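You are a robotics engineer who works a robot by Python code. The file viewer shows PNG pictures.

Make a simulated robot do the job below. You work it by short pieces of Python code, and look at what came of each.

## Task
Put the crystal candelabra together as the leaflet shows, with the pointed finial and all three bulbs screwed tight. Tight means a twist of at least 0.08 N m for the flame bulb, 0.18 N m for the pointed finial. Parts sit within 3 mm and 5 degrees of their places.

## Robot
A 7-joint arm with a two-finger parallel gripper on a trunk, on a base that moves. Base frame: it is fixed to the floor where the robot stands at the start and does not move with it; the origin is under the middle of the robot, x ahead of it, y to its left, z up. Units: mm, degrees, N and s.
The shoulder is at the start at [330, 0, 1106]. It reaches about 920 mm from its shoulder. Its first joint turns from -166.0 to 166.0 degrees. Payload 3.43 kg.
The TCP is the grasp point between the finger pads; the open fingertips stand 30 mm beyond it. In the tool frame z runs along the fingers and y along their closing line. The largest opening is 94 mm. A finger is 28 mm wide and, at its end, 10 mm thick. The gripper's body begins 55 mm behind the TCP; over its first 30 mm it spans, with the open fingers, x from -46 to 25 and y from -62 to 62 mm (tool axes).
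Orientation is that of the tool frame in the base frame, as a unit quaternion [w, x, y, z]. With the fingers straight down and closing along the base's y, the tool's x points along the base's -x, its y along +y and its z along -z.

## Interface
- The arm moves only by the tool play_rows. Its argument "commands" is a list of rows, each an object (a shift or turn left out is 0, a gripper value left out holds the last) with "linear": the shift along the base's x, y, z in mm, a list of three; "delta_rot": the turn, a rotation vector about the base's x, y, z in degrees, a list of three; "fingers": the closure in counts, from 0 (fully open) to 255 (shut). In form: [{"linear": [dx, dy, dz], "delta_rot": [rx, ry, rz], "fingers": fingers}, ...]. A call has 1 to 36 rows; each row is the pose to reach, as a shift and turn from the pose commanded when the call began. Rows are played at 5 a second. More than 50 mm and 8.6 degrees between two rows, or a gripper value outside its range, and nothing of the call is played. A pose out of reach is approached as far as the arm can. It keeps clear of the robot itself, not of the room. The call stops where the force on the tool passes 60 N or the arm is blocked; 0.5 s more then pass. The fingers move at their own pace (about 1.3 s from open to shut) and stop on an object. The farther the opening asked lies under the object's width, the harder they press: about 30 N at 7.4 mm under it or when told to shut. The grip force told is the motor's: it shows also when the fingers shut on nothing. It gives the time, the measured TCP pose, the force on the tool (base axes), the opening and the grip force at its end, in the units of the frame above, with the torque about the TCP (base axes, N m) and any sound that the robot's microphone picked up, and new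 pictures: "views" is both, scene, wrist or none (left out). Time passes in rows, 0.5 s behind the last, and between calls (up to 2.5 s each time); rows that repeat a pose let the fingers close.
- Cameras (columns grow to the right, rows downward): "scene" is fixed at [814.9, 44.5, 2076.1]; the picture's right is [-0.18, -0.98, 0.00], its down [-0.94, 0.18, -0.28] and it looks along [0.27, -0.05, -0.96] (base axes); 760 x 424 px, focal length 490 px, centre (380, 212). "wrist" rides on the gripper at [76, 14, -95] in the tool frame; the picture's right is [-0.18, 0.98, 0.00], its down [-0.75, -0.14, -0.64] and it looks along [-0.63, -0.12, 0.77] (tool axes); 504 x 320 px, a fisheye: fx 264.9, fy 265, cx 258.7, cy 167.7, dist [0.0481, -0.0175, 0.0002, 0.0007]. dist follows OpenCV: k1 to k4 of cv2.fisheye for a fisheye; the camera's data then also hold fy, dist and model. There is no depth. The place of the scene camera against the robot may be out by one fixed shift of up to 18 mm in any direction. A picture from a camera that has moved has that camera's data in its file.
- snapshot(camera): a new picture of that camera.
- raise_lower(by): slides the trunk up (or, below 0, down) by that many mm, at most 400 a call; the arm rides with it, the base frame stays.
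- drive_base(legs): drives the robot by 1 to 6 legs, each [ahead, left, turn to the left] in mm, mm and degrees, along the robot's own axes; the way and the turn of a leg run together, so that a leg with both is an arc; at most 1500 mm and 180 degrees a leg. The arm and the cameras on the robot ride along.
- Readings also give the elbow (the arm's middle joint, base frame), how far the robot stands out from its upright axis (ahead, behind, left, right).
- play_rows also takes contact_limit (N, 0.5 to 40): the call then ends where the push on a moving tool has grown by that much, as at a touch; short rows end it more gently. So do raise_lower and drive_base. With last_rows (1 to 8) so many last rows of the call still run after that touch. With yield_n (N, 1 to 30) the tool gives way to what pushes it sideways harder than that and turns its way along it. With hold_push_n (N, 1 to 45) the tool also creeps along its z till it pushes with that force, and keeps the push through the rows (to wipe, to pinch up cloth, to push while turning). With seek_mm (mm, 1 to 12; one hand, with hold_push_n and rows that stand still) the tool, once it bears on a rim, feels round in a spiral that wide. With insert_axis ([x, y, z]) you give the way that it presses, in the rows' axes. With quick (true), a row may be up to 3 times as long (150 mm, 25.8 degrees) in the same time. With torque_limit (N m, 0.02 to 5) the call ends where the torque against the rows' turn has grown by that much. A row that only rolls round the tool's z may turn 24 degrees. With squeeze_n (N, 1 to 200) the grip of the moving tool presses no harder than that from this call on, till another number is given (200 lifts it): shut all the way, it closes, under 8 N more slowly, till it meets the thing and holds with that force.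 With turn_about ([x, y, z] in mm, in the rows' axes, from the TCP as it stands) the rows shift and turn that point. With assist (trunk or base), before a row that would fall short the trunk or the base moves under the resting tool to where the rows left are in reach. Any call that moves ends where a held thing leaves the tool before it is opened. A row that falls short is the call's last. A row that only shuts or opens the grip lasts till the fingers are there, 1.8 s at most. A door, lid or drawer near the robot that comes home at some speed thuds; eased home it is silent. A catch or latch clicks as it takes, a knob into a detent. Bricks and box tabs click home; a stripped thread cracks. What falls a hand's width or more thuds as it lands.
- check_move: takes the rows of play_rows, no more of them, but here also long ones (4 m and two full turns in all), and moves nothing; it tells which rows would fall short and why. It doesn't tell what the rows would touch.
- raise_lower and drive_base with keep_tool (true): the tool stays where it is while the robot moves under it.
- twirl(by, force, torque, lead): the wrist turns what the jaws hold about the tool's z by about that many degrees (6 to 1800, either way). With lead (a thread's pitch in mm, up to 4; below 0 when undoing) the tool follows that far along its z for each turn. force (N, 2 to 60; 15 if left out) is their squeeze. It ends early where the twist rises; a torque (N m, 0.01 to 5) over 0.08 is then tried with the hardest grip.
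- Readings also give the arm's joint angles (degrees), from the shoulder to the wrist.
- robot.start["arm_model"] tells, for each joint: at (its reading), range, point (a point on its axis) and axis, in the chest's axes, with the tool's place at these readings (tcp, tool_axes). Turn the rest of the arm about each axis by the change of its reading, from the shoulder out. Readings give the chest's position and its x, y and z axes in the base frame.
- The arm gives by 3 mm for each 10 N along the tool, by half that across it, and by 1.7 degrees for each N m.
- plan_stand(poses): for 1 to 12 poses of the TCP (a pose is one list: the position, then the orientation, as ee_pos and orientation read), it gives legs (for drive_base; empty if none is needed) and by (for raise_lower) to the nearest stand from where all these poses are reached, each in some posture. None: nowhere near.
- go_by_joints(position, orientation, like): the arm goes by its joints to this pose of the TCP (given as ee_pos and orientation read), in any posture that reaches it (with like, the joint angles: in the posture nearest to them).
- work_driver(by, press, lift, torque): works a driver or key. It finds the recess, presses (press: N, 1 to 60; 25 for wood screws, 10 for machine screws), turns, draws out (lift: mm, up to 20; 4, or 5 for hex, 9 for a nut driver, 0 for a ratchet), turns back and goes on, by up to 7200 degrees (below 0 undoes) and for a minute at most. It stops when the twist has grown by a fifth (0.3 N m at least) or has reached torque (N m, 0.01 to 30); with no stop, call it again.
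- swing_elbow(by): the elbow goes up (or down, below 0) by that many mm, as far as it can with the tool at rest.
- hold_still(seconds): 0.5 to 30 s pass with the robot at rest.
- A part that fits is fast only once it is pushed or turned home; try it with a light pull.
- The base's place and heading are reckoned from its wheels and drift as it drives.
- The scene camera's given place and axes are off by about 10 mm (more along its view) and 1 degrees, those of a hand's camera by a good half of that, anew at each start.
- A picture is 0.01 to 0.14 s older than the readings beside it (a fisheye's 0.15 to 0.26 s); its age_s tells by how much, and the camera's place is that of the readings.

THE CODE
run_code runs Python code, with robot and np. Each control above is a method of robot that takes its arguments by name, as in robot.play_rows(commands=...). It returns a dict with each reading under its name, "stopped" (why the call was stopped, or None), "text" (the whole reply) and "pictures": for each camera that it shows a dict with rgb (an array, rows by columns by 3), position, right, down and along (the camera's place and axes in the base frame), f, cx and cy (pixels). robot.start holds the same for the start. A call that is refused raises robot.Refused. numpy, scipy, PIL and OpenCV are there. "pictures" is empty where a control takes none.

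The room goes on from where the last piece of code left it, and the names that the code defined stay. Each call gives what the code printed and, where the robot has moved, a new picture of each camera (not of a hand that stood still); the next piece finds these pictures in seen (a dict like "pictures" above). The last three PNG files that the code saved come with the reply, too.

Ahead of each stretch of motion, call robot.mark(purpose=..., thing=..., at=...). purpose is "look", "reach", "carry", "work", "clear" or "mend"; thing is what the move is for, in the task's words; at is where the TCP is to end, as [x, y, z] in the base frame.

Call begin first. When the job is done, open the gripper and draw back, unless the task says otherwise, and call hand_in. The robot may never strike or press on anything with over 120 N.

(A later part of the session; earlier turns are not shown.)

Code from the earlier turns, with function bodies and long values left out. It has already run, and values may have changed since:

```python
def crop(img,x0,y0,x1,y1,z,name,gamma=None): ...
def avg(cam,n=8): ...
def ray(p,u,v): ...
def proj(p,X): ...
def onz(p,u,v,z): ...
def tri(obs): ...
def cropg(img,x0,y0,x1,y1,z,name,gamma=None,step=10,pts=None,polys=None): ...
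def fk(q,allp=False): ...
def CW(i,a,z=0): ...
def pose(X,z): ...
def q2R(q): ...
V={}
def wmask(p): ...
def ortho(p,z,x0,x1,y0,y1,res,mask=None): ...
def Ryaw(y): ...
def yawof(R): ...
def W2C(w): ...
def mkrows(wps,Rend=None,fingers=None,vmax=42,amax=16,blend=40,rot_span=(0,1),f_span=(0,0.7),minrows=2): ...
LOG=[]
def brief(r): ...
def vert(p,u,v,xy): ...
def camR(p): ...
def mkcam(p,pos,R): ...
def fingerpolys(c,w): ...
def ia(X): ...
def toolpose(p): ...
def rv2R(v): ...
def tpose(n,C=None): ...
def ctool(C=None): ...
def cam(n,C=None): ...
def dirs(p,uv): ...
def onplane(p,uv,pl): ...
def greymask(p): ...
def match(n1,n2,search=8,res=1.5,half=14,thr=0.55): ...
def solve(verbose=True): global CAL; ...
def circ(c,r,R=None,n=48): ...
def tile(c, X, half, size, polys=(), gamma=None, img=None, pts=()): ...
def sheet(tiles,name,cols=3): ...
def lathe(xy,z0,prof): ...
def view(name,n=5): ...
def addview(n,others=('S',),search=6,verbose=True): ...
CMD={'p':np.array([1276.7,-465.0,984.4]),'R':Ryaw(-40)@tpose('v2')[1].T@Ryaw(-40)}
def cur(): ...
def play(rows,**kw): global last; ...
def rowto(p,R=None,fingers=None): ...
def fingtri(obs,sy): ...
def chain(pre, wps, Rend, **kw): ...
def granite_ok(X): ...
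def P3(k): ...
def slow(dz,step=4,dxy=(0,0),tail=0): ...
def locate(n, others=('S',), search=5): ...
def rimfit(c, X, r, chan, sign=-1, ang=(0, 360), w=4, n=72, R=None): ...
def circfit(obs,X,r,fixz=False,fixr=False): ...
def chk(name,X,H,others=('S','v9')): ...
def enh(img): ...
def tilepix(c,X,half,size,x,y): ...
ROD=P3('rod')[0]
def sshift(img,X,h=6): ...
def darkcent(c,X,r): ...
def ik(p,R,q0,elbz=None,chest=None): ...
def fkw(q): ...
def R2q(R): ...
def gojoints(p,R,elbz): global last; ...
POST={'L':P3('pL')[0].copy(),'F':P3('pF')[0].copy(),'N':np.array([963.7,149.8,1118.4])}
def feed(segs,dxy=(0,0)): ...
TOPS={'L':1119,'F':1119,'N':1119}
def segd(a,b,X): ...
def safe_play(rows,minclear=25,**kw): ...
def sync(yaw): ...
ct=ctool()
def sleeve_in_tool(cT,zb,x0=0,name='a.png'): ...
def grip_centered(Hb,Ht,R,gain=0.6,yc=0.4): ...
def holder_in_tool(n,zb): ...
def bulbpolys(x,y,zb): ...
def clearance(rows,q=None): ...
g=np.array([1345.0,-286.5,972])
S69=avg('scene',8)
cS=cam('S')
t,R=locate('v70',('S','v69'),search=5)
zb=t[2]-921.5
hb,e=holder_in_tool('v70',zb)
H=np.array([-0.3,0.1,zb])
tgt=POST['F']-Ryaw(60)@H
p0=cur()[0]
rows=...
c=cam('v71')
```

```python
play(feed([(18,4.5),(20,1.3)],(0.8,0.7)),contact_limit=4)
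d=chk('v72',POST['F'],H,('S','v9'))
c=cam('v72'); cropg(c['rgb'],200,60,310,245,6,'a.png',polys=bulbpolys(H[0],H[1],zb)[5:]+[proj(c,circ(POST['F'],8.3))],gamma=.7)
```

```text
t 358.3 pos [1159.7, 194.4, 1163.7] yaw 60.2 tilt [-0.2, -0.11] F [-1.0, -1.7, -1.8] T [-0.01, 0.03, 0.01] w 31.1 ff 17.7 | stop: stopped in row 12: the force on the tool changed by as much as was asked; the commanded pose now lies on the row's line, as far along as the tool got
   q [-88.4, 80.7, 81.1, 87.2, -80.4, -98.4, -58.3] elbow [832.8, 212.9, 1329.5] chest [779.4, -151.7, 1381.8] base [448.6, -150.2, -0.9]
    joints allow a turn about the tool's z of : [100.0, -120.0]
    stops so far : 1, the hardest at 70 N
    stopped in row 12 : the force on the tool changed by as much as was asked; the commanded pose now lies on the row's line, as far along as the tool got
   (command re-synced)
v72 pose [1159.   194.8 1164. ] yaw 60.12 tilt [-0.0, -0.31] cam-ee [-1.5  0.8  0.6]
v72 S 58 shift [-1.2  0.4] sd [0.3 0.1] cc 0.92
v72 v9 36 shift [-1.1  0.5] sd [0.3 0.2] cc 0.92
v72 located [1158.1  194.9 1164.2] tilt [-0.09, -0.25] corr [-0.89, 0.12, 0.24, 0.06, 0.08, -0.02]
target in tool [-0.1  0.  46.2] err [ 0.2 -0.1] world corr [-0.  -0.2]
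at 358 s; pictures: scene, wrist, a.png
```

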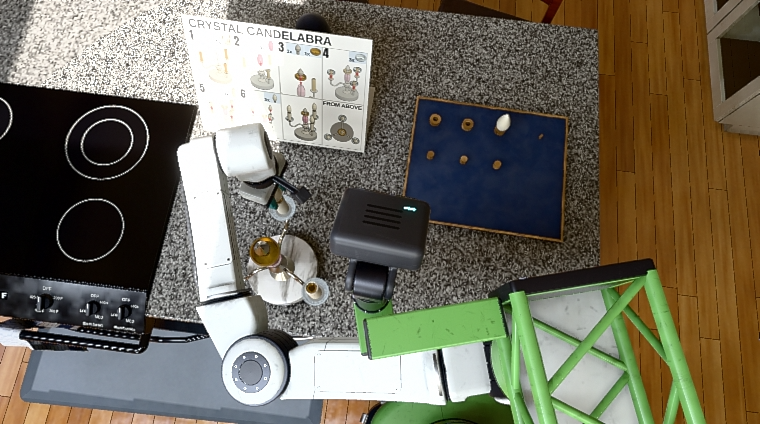

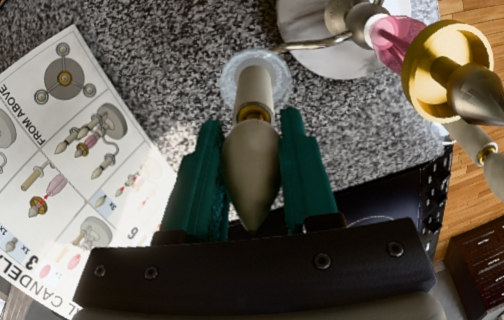

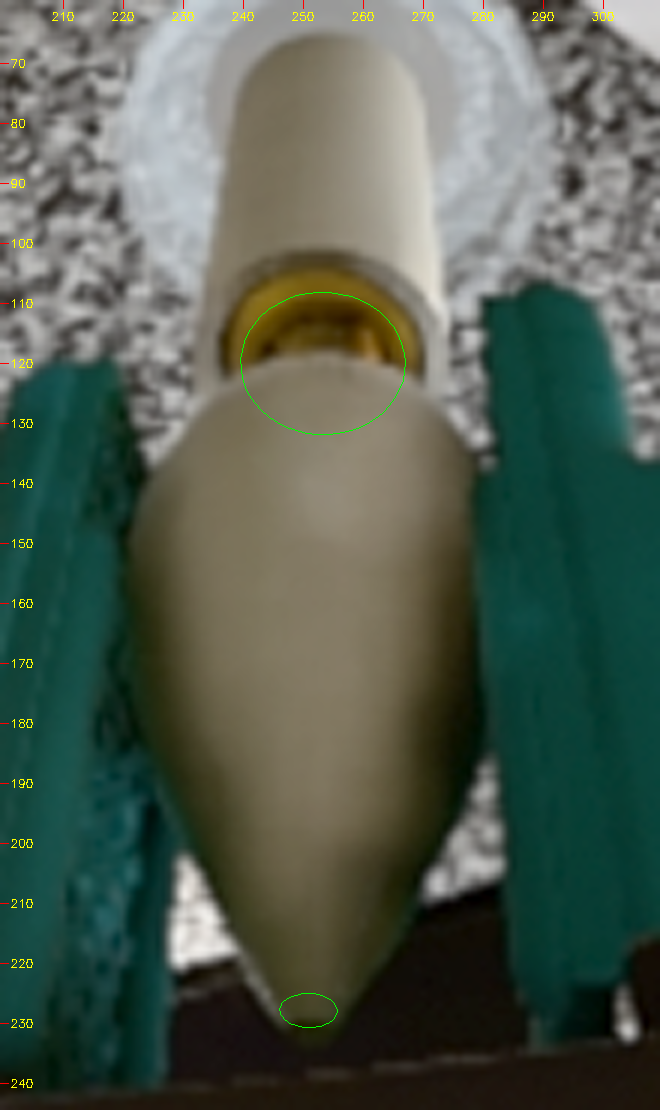

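```python
robot.mark(purpose='work',thing='flame bulb',at=[1158,195,1156])
last=robot.twirl(by=1440,force=15,torque=0.12,lead=2.5); brief(last)
d=chk('v73',POST['F'],H,('S','v9'))
c=cam('v73'); cropg(c['rgb'],200,60,310,245,6,'a.png',polys=[proj(c,circ(POST['F'],8.3)),proj(c,circ(POST['F']+[0,0,72],1.8))],gamma=.7)
c=cam('v68'); cropg(c['rgb'],200,60,310,245,6,'b.png',polys=[proj(c,circ(POST['L'],8.3)),proj(c,circ(POST['L']+[0,0,72],1.8))],gamma=.7)
```

```text
t 413.7 pos [1158.9, 196.4, 1154.3] yaw 129.3 tilt [0.01, -0.51] F [-0.8, 0.0, 0.1] T [0.02, -0.02, 0.01] w 48.3 ff 0.0 | stop: the twist at the wrist rose to the torque asked for
   q [-84.0, 63.7, 60.4, 88.4, -60.2, -115.5, -120.6] elbow [851.6, 181.9, 1234.3] chest [778.2, -150.4, 1383.9] base [448.6, -150.1, -0.9]
    mean force : [-0.45, -0.52, 0.51]
    stops so far : 1, the hardest at 70 N
    fingers rolled : 1066.0
    strokes : 9
v73 pose [1158.2  196.  1154. ] yaw 129.39 tilt [0.01, -0.49] cam-ee [-1.3 -0.8 -0.6]
v73 S 93 shift [ 0.5 -0.3] sd [0.2 0.6] cc 0.91
v73 v9 6 shift [0.4 0.1] sd [0.1 0.2] cc 0.81
v73 located [1158.2  195.7 1153.9] tilt [0.06, -0.41] corr [-0.09, -0.33, -0.07, 0.09, -0.05, -0.14]
target in tool [ 0.4  0.5 36. ] err [0.7 0.4] world corr [ 0.1 -0.7]
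at 414 s; pictures: scene, wrist, a.png, b.png
```

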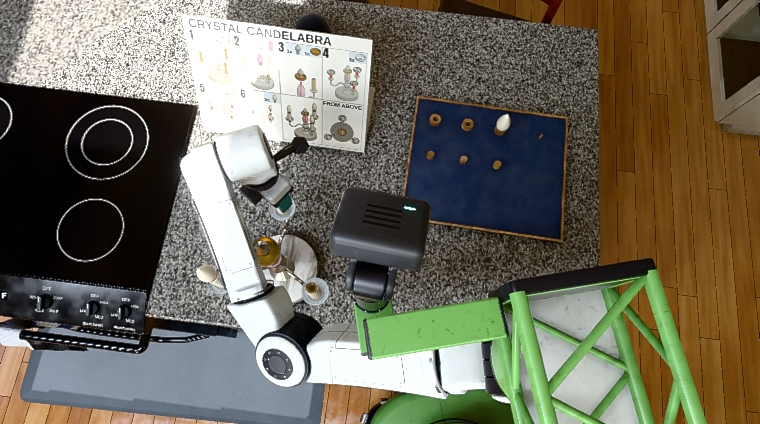

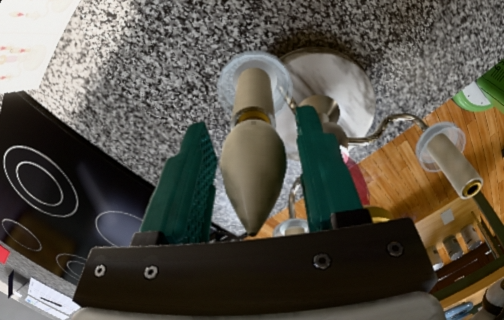

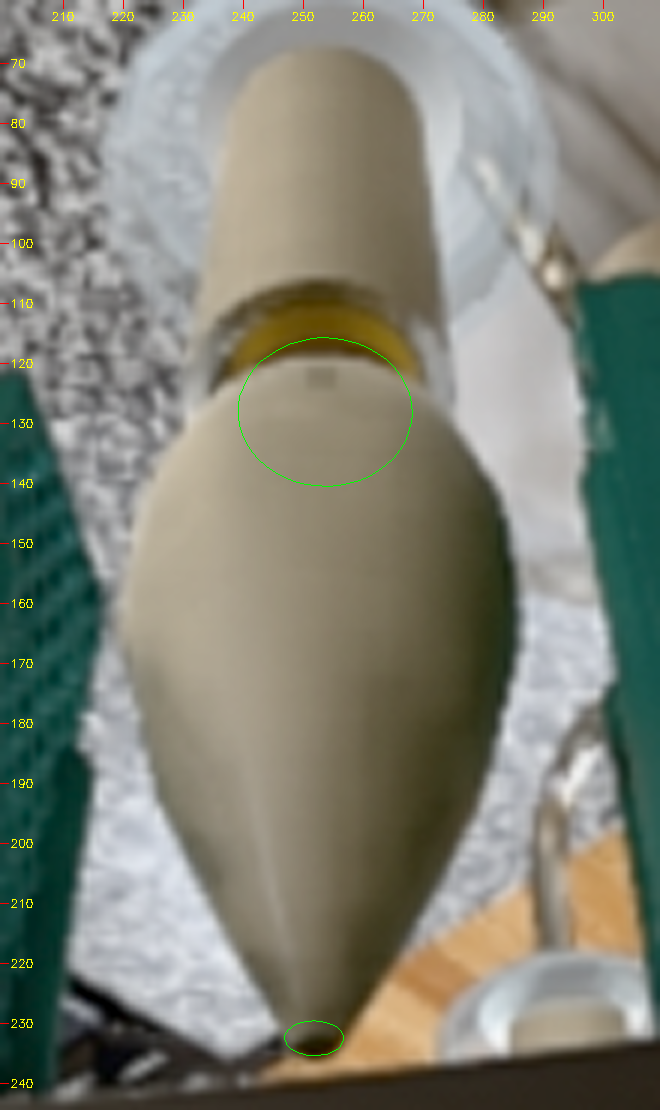

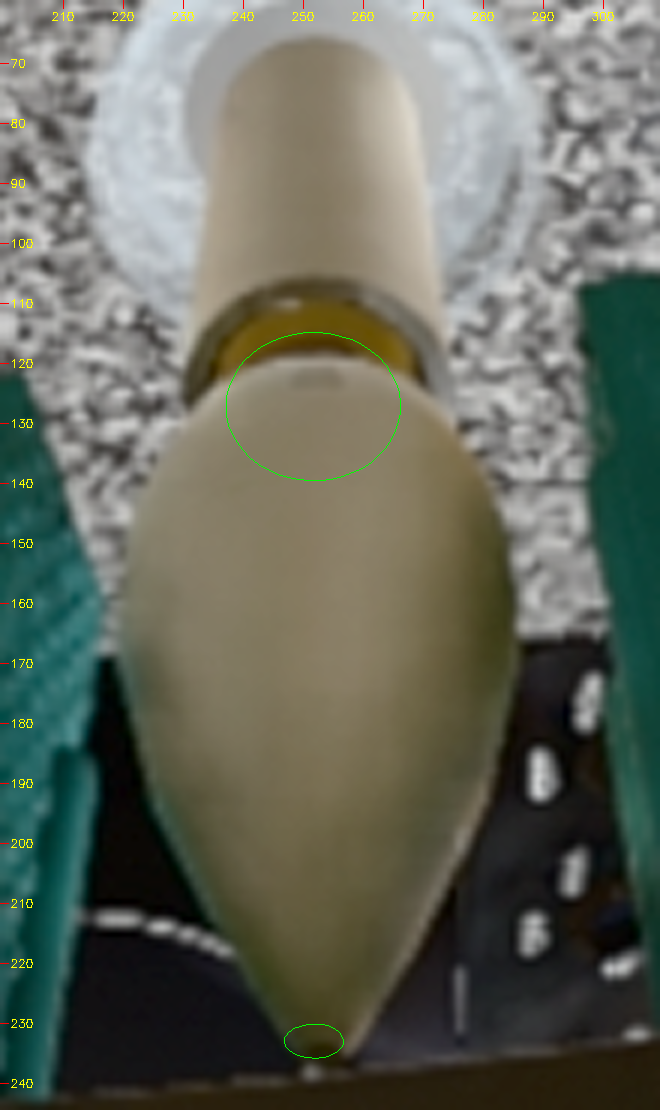

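```python
TOPS['F']=1193
t,R=tpose('v73'); CMD['p']=t.copy(); CMD['R']=R.copy()
b3,e=tri([(cam('v2'),398.5,42),(cam('v3'),497,112.5),(cam('v56'),20,232),(cam('v70'),43.5,80)]); print(b3,e)
g=np.array([1317.8,-366.8,972]); p0=cur()[0]
rows=mkrows([[p0[0],p0[1],1262],[1215,10,1240],[g[0],g[1],1115],g],Ryaw(43),W2C(56),blend=[(35,40),80,(90,70)],rot_span=(0.15,0.85),f_span=(0,1),vmax=46,amax=10)
robot.mark(purpose='reach',thing='flame bulb',at=g.tolist())
safe_play(rows,minclear=35)
view('v74'); t,R=locate('v74',('S','v37','v2'),search=6)
hb,e=holder_in_tool('v74',t[2]-921.5); print('holder',hb,e)
cropg(V['v74']['rgb'],200,85,310,245,6,'a.png',polys=bulbpolys(hb[0],hb[1],t[2]-921.5)[1:]+[proj(ct,circ(hb[:3],hb[3]))],gamma=.7)
```

```text
[1318.6 -367.4 1006.1] [0.3, 0.36, 0.34, 0.34]
arm clearance (79, 'fin', 0) end elbow [1115.9 -110.6 1231.6] q [-14.  65.  83.  59. -65. -83. -89.]
23 every row is in reach
t 418.8 pos [1318.4, -367.5, 973.0] yaw 43.1 tilt [-0.04, 0.11] F [0.4, 0.7, -0.4] T [0.0, 0.0, 0.01] w 56.1 ff 0.0 | stop: None
   q [-14.4, 68.1, 88.4, 60.0, -70.0, -80.6, -91.0] elbow [1120.0, -109.8, 1244.1] chest [778.3, -150.6, 1383.7] base [448.6, -150.2, -0.9]
    joints allow a turn about the tool's z of : [260.0, -80.0]
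    stops so far : 1, the hardest at 70 N
   cmd [1317.8 -366.8  972. ] meas-cmd [ 0.6 -0.7  1. ]
v74 pose [1317.1 -367.1  972.6] yaw 43.25 tilt [-0.02, 0.04] cam-ee [-2.6  0.7 -0.8]
v74 S 8 shift [-0.   0.4] sd [0.5 0.3] cc 0.74
v74 v37 7 shift [0.6 1.5] sd [0.6 0.7] cc 0.64
v74 v2 2 shift [-0.9  0.3] sd [0.1 0. ] cc 0.89
v74 located [1316.9 -367.1  972.3] tilt [-0.03, 0.16] corr [-0.19, 0.09, -0.34, 0.12, 0.02, -0.01]
holder [ 0.4  0.2 50.8 14. ] 0.17
at 419 s; pictures: scene, wrist, a.png
```

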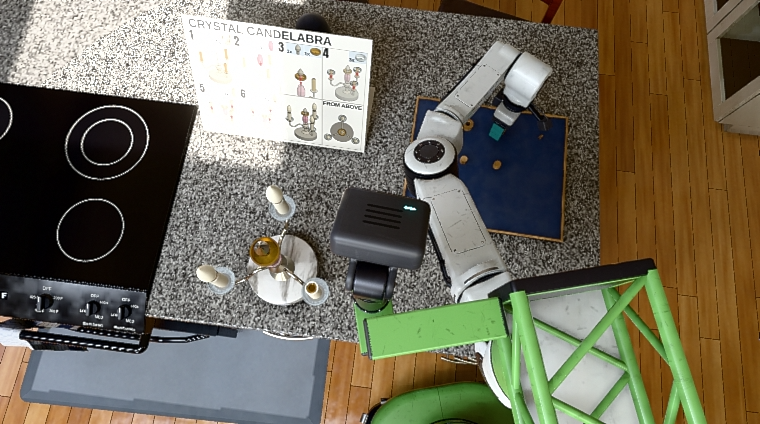

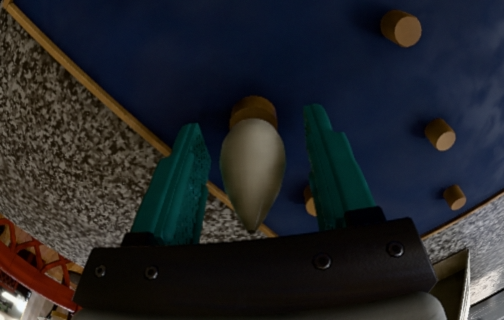

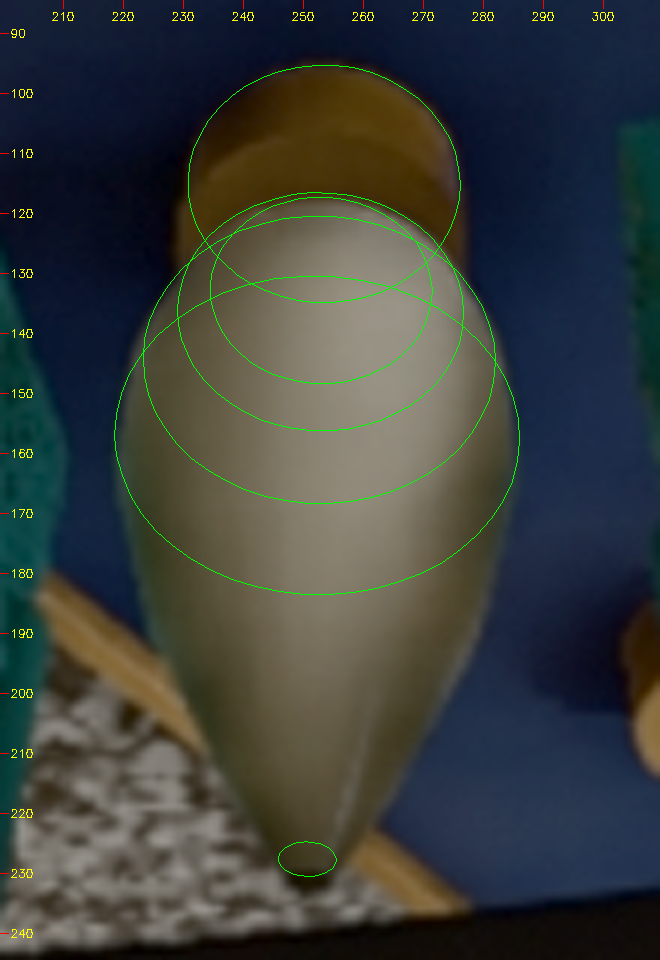

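```python
play([{'fingers':255}])
view('v75'); t,R=locate('v75',('S','v74'),search=5); zb=t[2]-921.5; hb,e=holder_in_tool('v75',zb); print(hb,e)
assert 28<last['gripper_width']<34
H=np.array([hb[0]-0.3,0.15,zb])
tgt=POST['N']-Ryaw(43)@H; tgt[2]=1190; p0=cur()[0]
rows=chain([{'linear':[0,0,z]} for z in (1.5,4,7,10,14,18)],[[p0[0],p0[1],1120],[1135,-70,1220],[tgt[0],tgt[1],1232],tgt],Ryaw(43),blend=[(60,90),90,(70,26)],vmax=46,amax=9)
robot.mark(purpose='carry',thing='flame bulb',at=[tgt[0],tgt[1],1163])
safe_play(rows,minclear=35)
d=chk('v76',POST['N'],H,('S','v9'))
c=cam('v76'); cropg(c['rgb'],200,60,310,245,6,'a.png',polys=bulbpolys(H[0],H[1],zb)[::5]+[proj(c,circ(POST['N'],8.3))],gamma=.7)
```

```text
t 420.2 pos [1318.9, -367.2, 973.1] yaw 43.2 tilt [-0.04, 0.11] F [-0.3, -0.6, -0.7] T [-0.05, 0.01, -0.02] w 30.9 ff 17.1 | stop: None
   q [-14.4, 68.0, 88.3, 59.9, -70.0, -80.7, -90.9] elbow [1120.0, -109.8, 1244.1] chest [778.3, -150.6, 1383.7] base [448.6, -150.2, -0.9]
    mean force : [0.2, 0.11, 0.03]
    joints allow a turn about the tool's z of : [260.0, -80.0]
    stops so far : 1, the hardest at 70 N
   cmd [1317.8 -366.8  972. ] meas-cmd [ 1.1 -0.4  1.1]
v75 pose [1318.2 -366.6  972.8] yaw 43.31 tilt [-0.06, 0.21] cam-ee [-1.3  1.2 -0.5]
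v75 S 8 shift [-1.1 -1. ] sd [0.3 1.9] cc 0.79
v75 v74 17 shift [-1.1 -3.4] sd [0.4 1.6] cc 0.95
v75 located [1317.5 -366.8  972.5] tilt [-0.13, 0.17] corr [-0.74, -0.19, -0.29, -0.04, 0.07, -0.02]
[ 0.5 -0.1 51.  14.1] 0.25
arm clearance (100, 'fin', 17) end elbow [ 650.8  189.2 1298.3] q [-117.   75.   78.  121.  -83. -108.  -45.]
29 every row is in reach
t 426.4 pos [962.9, 149.5, 1191.6] yaw 43.1 tilt [0.06, 0.15] F [0.2, 0.2, 0.5] T [0.0, 0.04, -0.01] w 30.9 ff 17.3 | stop: None
   q [-118.9, 86.0, 84.7, 121.0, -89.2, -96.6, -46.0] elbow [639.6, 195.7, 1360.6] chest [777.7, -151.5, 1382.0] base [448.6, -150.2, -0.9]
    joints allow a turn about the tool's z of : [210.0, -120.0]
    stops so far : 1, the hardest at 70 N
   cmd [ 963.9  149.8 1190. ] meas-cmd [-1.  -0.3  1.6]
v76 pose [ 962.4  149.7 1191.2] yaw 43.14 tilt [-0.09, 0.12] cam-ee [-1.   0.4 -0.8]
v76 S 138 shift [-0.1  0.2] sd [0.9 0.2] cc 0.89
v76 v9 99 shift [0.2 0.1] sd [0.8 0.4] cc 0.96
v76 located [ 961.5  149.7 1192. ] tilt [-0.03, 0.14] corr [-0.93, 0.02, 0.77, 0.01, -0.05, 0.07]
target in tool [-1.6 -1.6 73.6] err [-1.7 -1.8] world corr [ 2.5 -0.1]
at 426 s; pictures: scene, wrist, a.png
```

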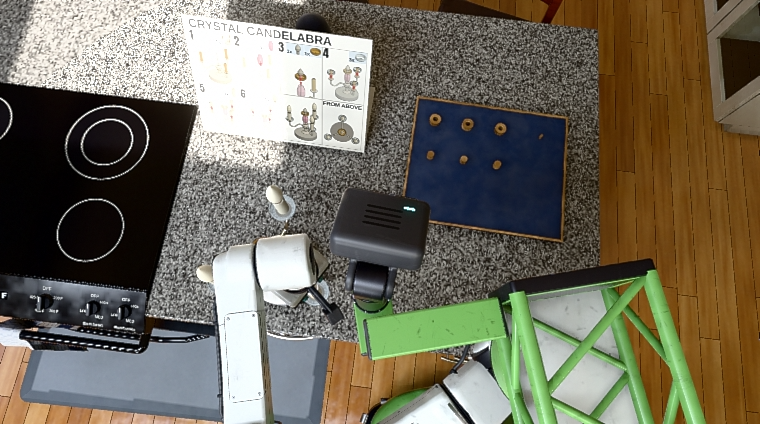

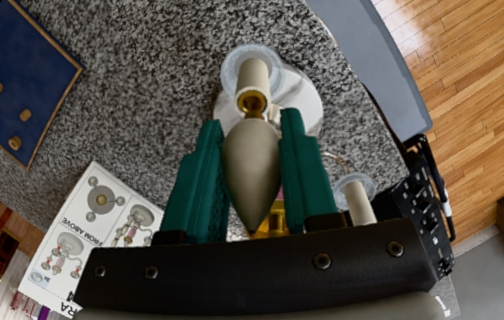

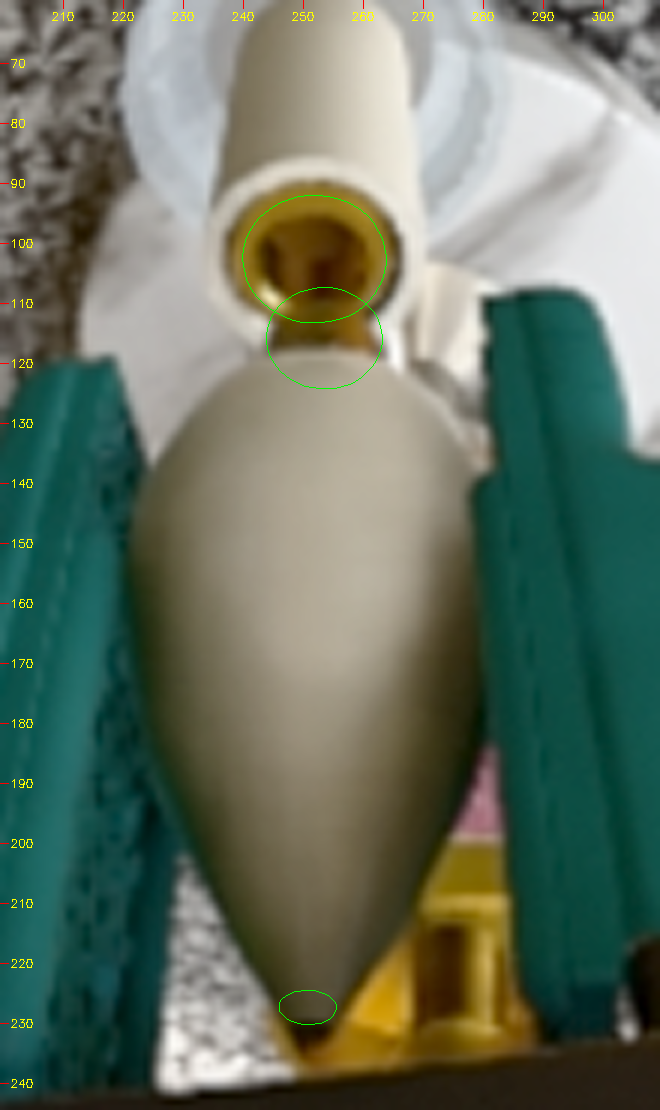

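```python
play(feed([(18,4.5),(20,1.3)],(1.2,-0.1)),contact_limit=4)
d=chk('v77',POST['N'],H,('S','v9'))
c=cam('v77'); cropg(c['rgb'],200,60,310,245,6,'a.png',polys=bulbpolys(H[0],H[1],zb)[5:]+[proj(c,circ(POST['N'],8.3))],gamma=.7)
for ez in (1320,1280,1240):
    q=ik(np.r_[POST['N'][:2],1154],Ryaw(40),np.array(last['joint angles']),ez); pts=fkw(q)[2]
    print(ez,q.round(0),pts[3],[round(min(segd(pts[1],pts[3],X)-55,segd(pts[3],pts[5],X)-50)) for X in (np.r_[ROD[:2],1187],np.r_[POST['L'][:2],1193])])
```

```text
t 429.5 pos [964.9, 150.5, 1164.8] yaw 43.1 tilt [-0.04, 0.11] F [0.0, -1.1, 1.5] T [0.0, 0.02, 0.02] w 30.9 ff 17.8 | stop: stopped in row 13: the force on the tool changed by as much as was asked; the commanded pose now lies on the row's line, as far along as the tool got
   q [-118.9, 83.6, 87.7, 120.8, -85.5, -95.4, -45.7] elbow [638.1, 191.0, 1341.3] chest [777.6, -151.6, 1382.0] base [448.6, -150.2, -0.9]
    joints allow a turn about the tool's z of : [210.0, -130.0]
    stops so far : 1, the hardest at 70 N
    stopped in row 13 : the force on the tool changed by as much as was asked; the commanded pose now lies on the row's line, as far along as the tool got
   (command re-synced)
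v77 pose [ 965.1  150.4 1163.9] yaw 43.19 tilt [-0.05, 0.05] cam-ee [ 0.4 -0.2 -1.8]
v77 S 138 shift [-1.3  0.2] sd [0.7 0.6] cc 0.89
v77 v9 96 shift [-1.3  0.2] sd [0.7 0.4] cc 0.95
v77 located [ 964.7  150.3 1163.5] tilt [-0.11, 0.09] corr [-0.39, -0.12, -0.36, 0.04, 0.05, -0.0]
target in tool [ 1.   0.2 45.1] err [0.8 0.1] world corr [-0.7 -0.5]
1320 [-119.   80.   87.  121.  -83.  -98.  -42.] [ 638.2  188.6 1320. ] [157, 209]
1280 [-119.   73.   82.  121.  -79. -105.  -41.] [ 644.7  181.4 1280. ] [157, 209]
1240 [-118.   66.   77.  121.  -75. -113.  -39.] [ 656.3  171.  1240. ] [157, 208]
at 429 s; pictures: scene, wrist, a.png
```

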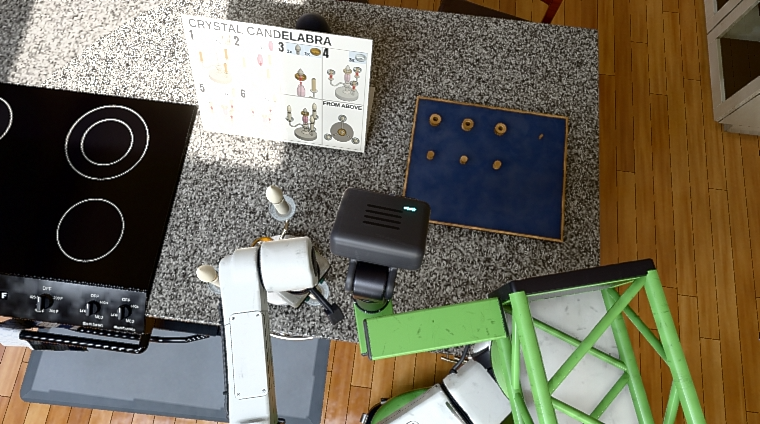

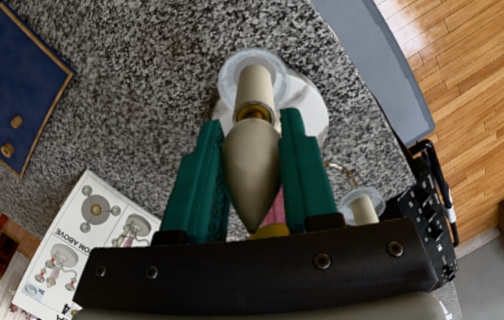

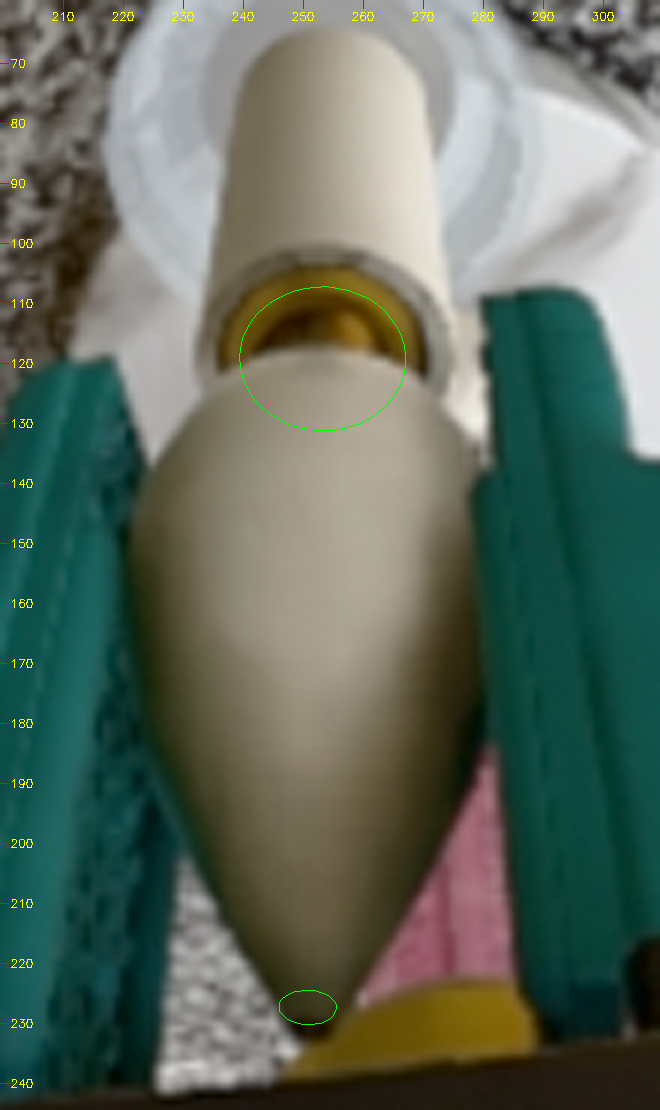

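```python
robot.mark(purpose='work',thing='flame bulb',at=[964,150,1155])
play([{'linear':[-0.7,-0.4,-0.3]}])
last=robot.twirl(by=1440,force=15,torque=0.12,lead=2.5); brief(last)
d=chk('v78',POST['N'],H,('S','v9'))
c=cam('v78'); cropg(c['rgb'],200,60,310,245,6,'a.png',polys=[proj(c,circ(POST['N'],8.3)),proj(c,circ(POST['N']+[0,0,72],1.8))],gamma=.7)
```

```text
t 429.7 pos [964.9, 150.5, 1164.8] yaw 43.2 tilt [-0.08, 0.21] F [0.6, 1.6, 2.0] T [0.03, 0.03, -0.02] w 30.9 ff 17.6 | stop: None
   q [-118.9, 83.6, 87.7, 120.9, -85.4, -95.4, -45.8] elbow [638.1, 191.0, 1341.3] chest [777.6, -151.5, 1382.0] base [448.6, -150.2, -0.9]
    joints allow a turn about the tool's z of : [210.0, -130.0]
    stops so far : 1, the hardest at 70 N
   cmd [ 964.2  150.1 1164.5] meas-cmd [0.7 0.4 0.3]
t 475.9 pos [963.4, 150.5, 1154.0] yaw -78.0 tilt [0.52, -0.27] F [0.8, -0.7, -0.3] T [-0.01, 0.01, -0.01] w 48.1 ff 0.1 | stop: the twist at the wrist rose to the torque asked for
   q [-118.5, 69.6, 79.2, 121.1, -77.6, -108.8, 78.4] elbow [650.5, 174.9, 1257.4] chest [777.7, -151.5, 1381.9] base [448.6, -150.1, -0.9]
    mean force : [-0.24, -0.32, 0.3]
    stops so far : 1, the hardest at 70 N
    fingers rolled : 1054.0
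    strokes : 8
v78 pose [ 963.7  149.9 1154. ] yaw -77.75 tilt [0.51, -0.35] cam-ee [ 0.5 -1.1  0.1]
v78 S 88 shift [ 0.8 -0.2] sd [0.3 0.3] cc 0.84
v78 v9 70 shift [ 0.9 -0.4] sd [0.3 0.3] cc 0.95
v78 located [ 964.6  150.1 1154.8] tilt [0.47, -0.31] corr [0.91, 0.13, 0.76, 0.04, 0.04, -0.08]
target in tool [ 0.2 -1.2 36.4] err [-0.  -1.3] world corr [-1.3 -0.3]
at 476 s; pictures: scene, wrist, a.png
```

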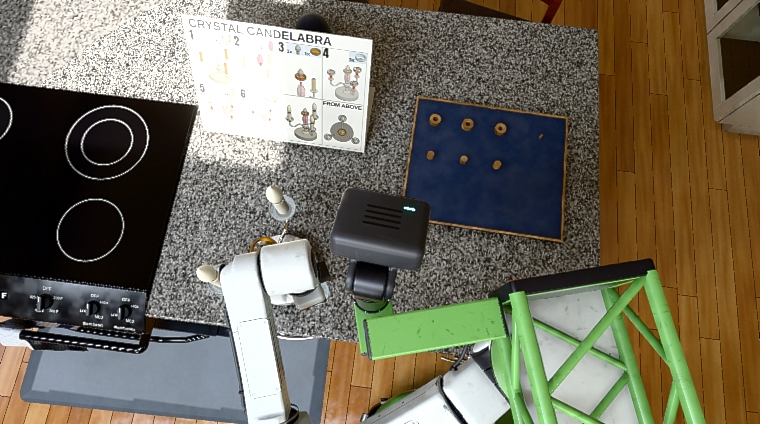

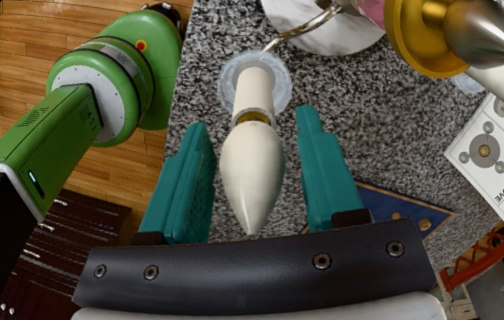

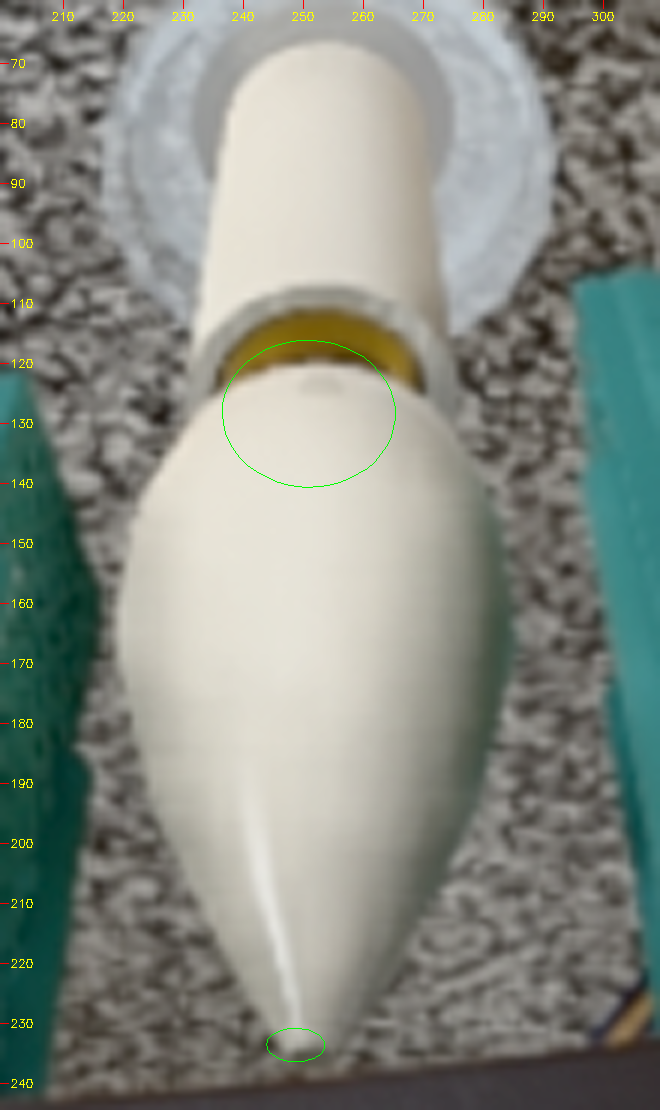

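```python
t,R=tpose('v78'); CMD['p']=t.copy(); CMD['R']=R.copy()
robot.mark(purpose='work',thing='flame bulb',at=[964,150,1154])
play([{'fingers':255}]+[{'delta_rot':[0,0,-a]} for a in (0,0.75,1.5,2.25,3,3,3)])
print(last['text'])
```

```text
t 478.7 pos [964.1, 150.4, 1155.9] yaw -80.5 tilt [0.45, -0.53] F [-1.3, -3.0, 1.1] T [0.03, 0.09, 0.12] w 31.2 ff 17.4 | stop: None
   q [-119.1, 76.0, 83.8, 120.8, -81.4, -101.9, 79.6] elbow [640.9, 187.0, 1297.2] chest [777.6, -151.8, 1381.9] base [448.6, -150.2, -0.9]
    mean force : [-1.34, -3.72, 1.35]
    joints allow a turn about the tool's z of : [90.0, -250.0]
    stops so far : 1, the hardest at 70 N
   cmd [ 964.6  150.1 1154.8] meas-cmd [-0.5  0.3  1.1]
t: 478.7
ee_pos: [964.1, 150.4, 1155.9]
orientation: [0.006, 0.646, 0.763, -0.001]
force: [-1.3, -3.0, 1.1]
mean force: [-1.34, -3.72, 1.35]
torque: [0.03, 0.09, 0.12]
gripper_width: 31.2
finger_force: 17.4
joint angles: [-119.1, 76.0, 83.8, 120.8, -81.4, -101.9, 79.6]
elbow: [640.9, 187.0, 1297.2]
joints allow a turn about the tool's z of: [90.0, -250.0]
trunk travel left (down, up): [-577.0, 33.0]
robot x, y, heading: [448.6, -150.2, -0.9]
stands out: [562.0, 450.0, 430.0, 318.0]
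chest position: [777.6, -151.8, 1381.9]
chest axes: [[0.9999, -0.0161, 0.0], [0.0161, 0.9999, 0.0], [0.0, 0.0, 1.0]]
stops so far: 1, the hardest at 70 N
at 479 s; pictures: scene, wrist
```

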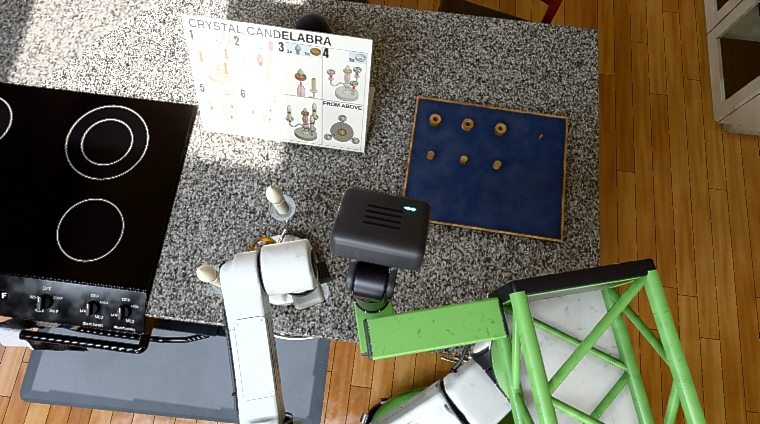

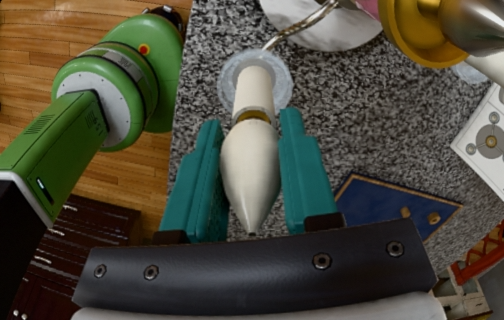

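```python
TOPS['N']=1193
end=[1120,-260,1260]
robot.mark(purpose='clear',thing='crystal candelabra',at=end)
play([{'fingers':W2C(70)}])
p0=cur()[0]
rows=mkrows([[p0[0],p0[1],1262],[1125,-50,1262],end],Ryaw(-10),blend=[(32,40),90],rot_span=(0.2,1),vmax=44,amax=10)
safe_play(rows,minclear=35)
Sf=avg('scene',8); cS=cam('S')
polys=[]
for k in 'NFL': polys+=[proj(cS,circ(np.r_[POST[k][:2],1060],29.3)),proj(cS,circ(np.r_[POST[k][:2],1190],2))]
polys+=[proj(cS,circ(np.r_[ROD[:2],1186],2)),proj(cS,circ(np.r_[ROD[:2],1139.5],29.3))]
cropg(Sf['rgb'],185,175,340,315,7,'a.png',polys=polys,step=None); cropg(Sf['rgb'],185,175,340,315,7,'b.png',step=None)
print([k for r in LOG for k in r if 'sound' in k.lower() or 'hear' in k.lower()])
```

```text
t 479.7 pos [964.9, 150.3, 1155.5] yaw -80.5 tilt [0.45, -0.53] F [0.3, -0.5, 0.5] T [-0.01, 0.02, 0.01] w 69.8 ff 0.0 | stop: None
   q [-119.1, 75.9, 83.8, 120.7, -81.3, -102.0, 79.7] elbow [641.8, 184.7, 1296.2] chest [777.7, -151.5, 1381.9] base [448.6, -150.1, -0.9]
    mean force : [-0.23, -0.97, 0.39]
    joints allow a turn about the tool's z of : [90.0, -250.0]
    stops so far : 1, the hardest at 70 N
   cmd [ 964.6  150.1 1154.8] meas-cmd [0.3 0.2 0.7]
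arm clearance (72, 'N', 10) end elbow [1089.8   50.6 1357.5] q [ -39.   84.   72.  118.  -94. -109.  -69.]
17 every row is in reach
t 483.9 pos [1118.1, -261.3, 1261.9] yaw -9.9 tilt [0.0, 0.0] F [0.3, -0.9, -0.9] T [0.01, 0.01, 0.03] w 69.8 ff 0.0 | stop: None
   q [-41.9, 93.2, 78.0, 118.6, -98.6, -98.9, -68.8] elbow [1080.8, 62.8, 1409.4] chest [777.8, -151.7, 1381.7] base [448.6, -150.2, -0.9]
    joints allow a turn about the tool's z of : [240.0, -10.0]
    stops so far : 1, the hardest at 70 N
   cmd [1120. -260. 1260.] meas-cmd [-1.9 -1.3  1.9]
[]
at 484 s; pictures: scene, wrist, a.png, b.png
```

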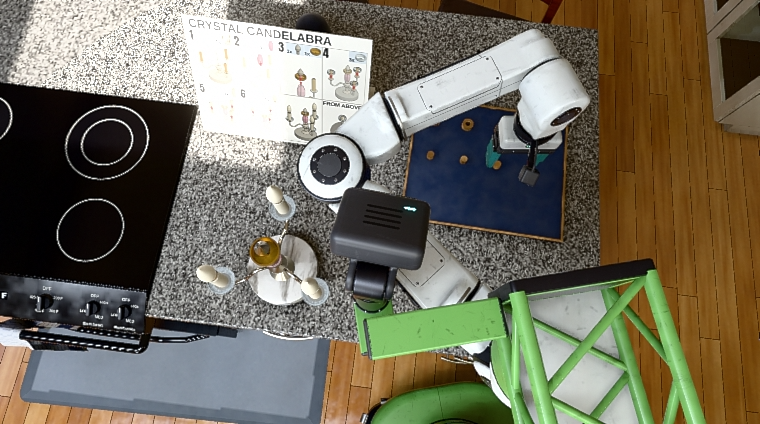

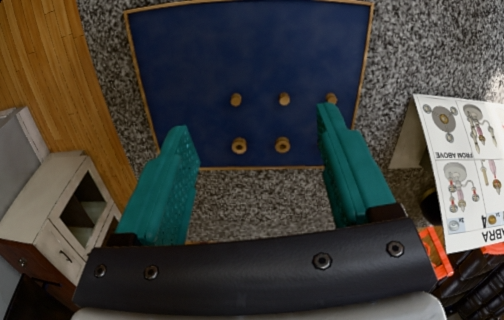

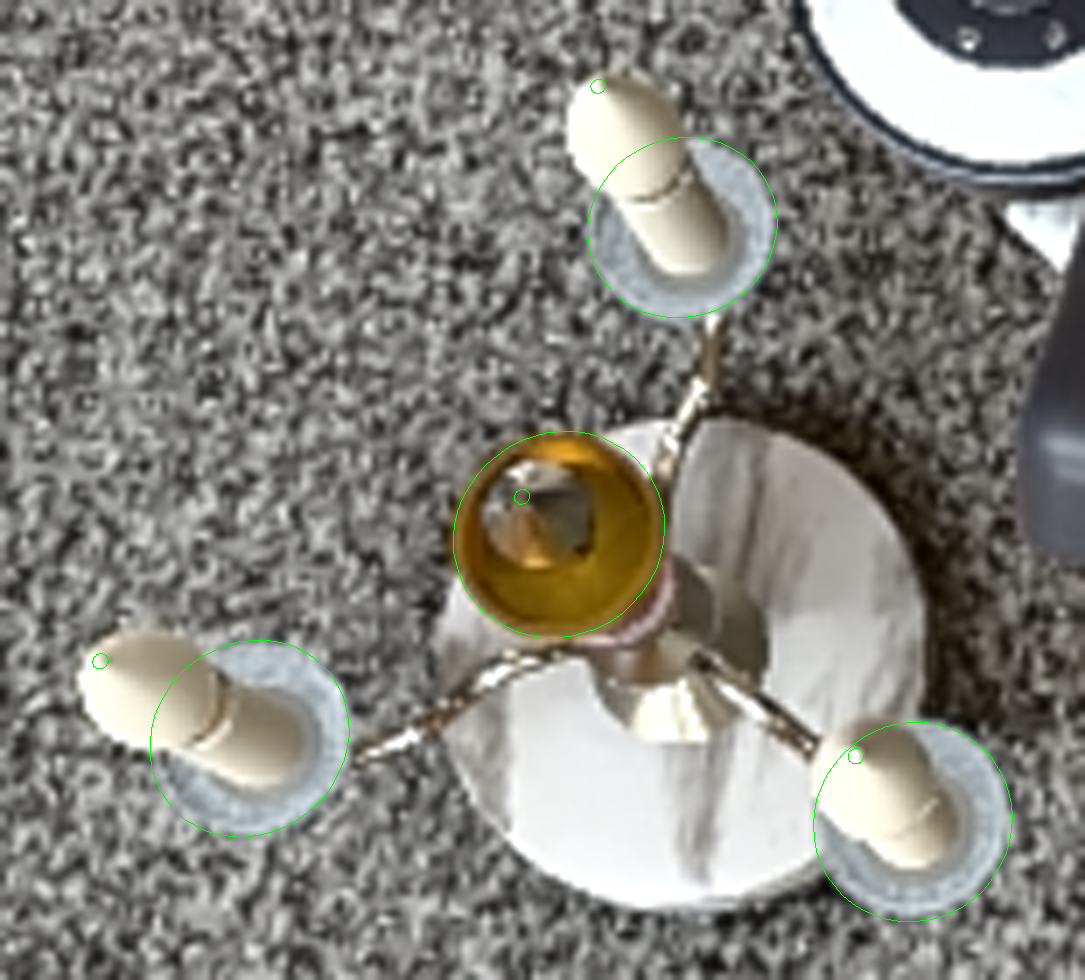

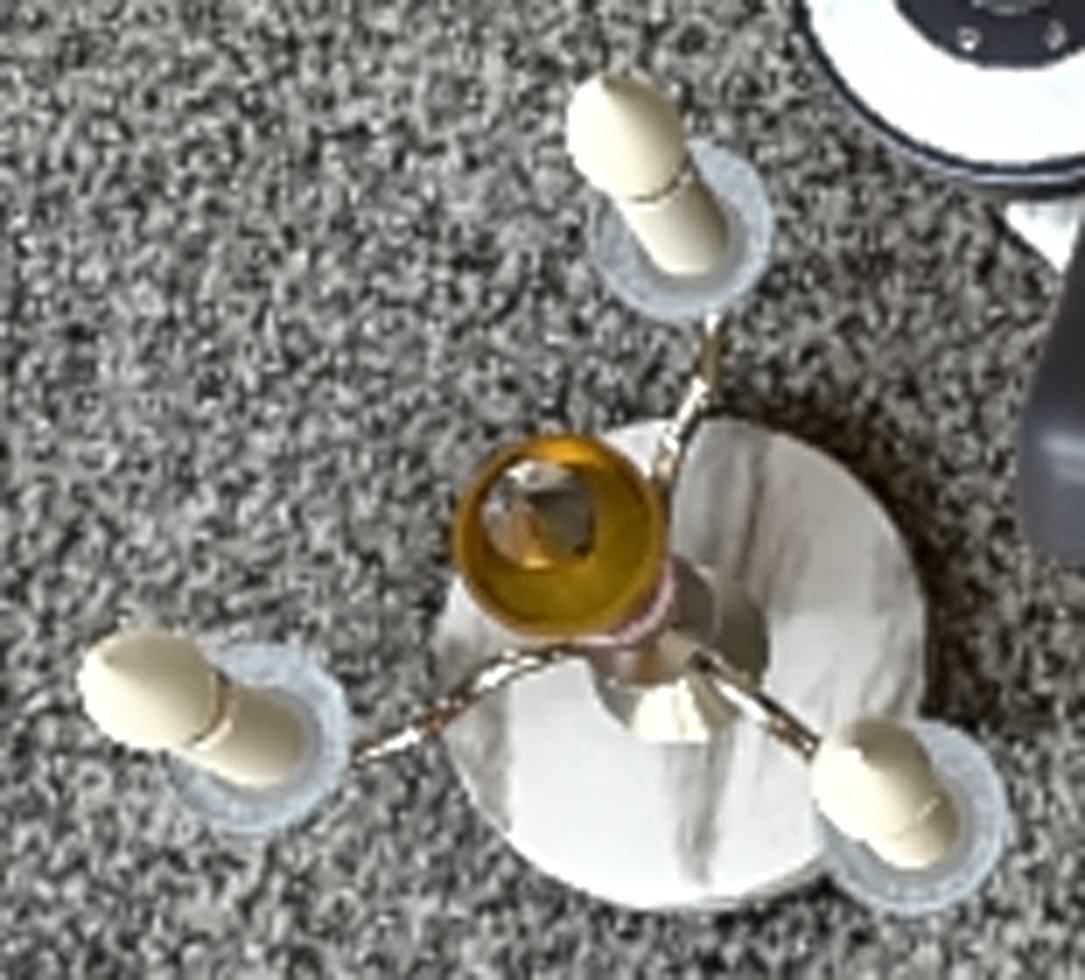

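Request:
hand_in()

```text
Handed in.
```

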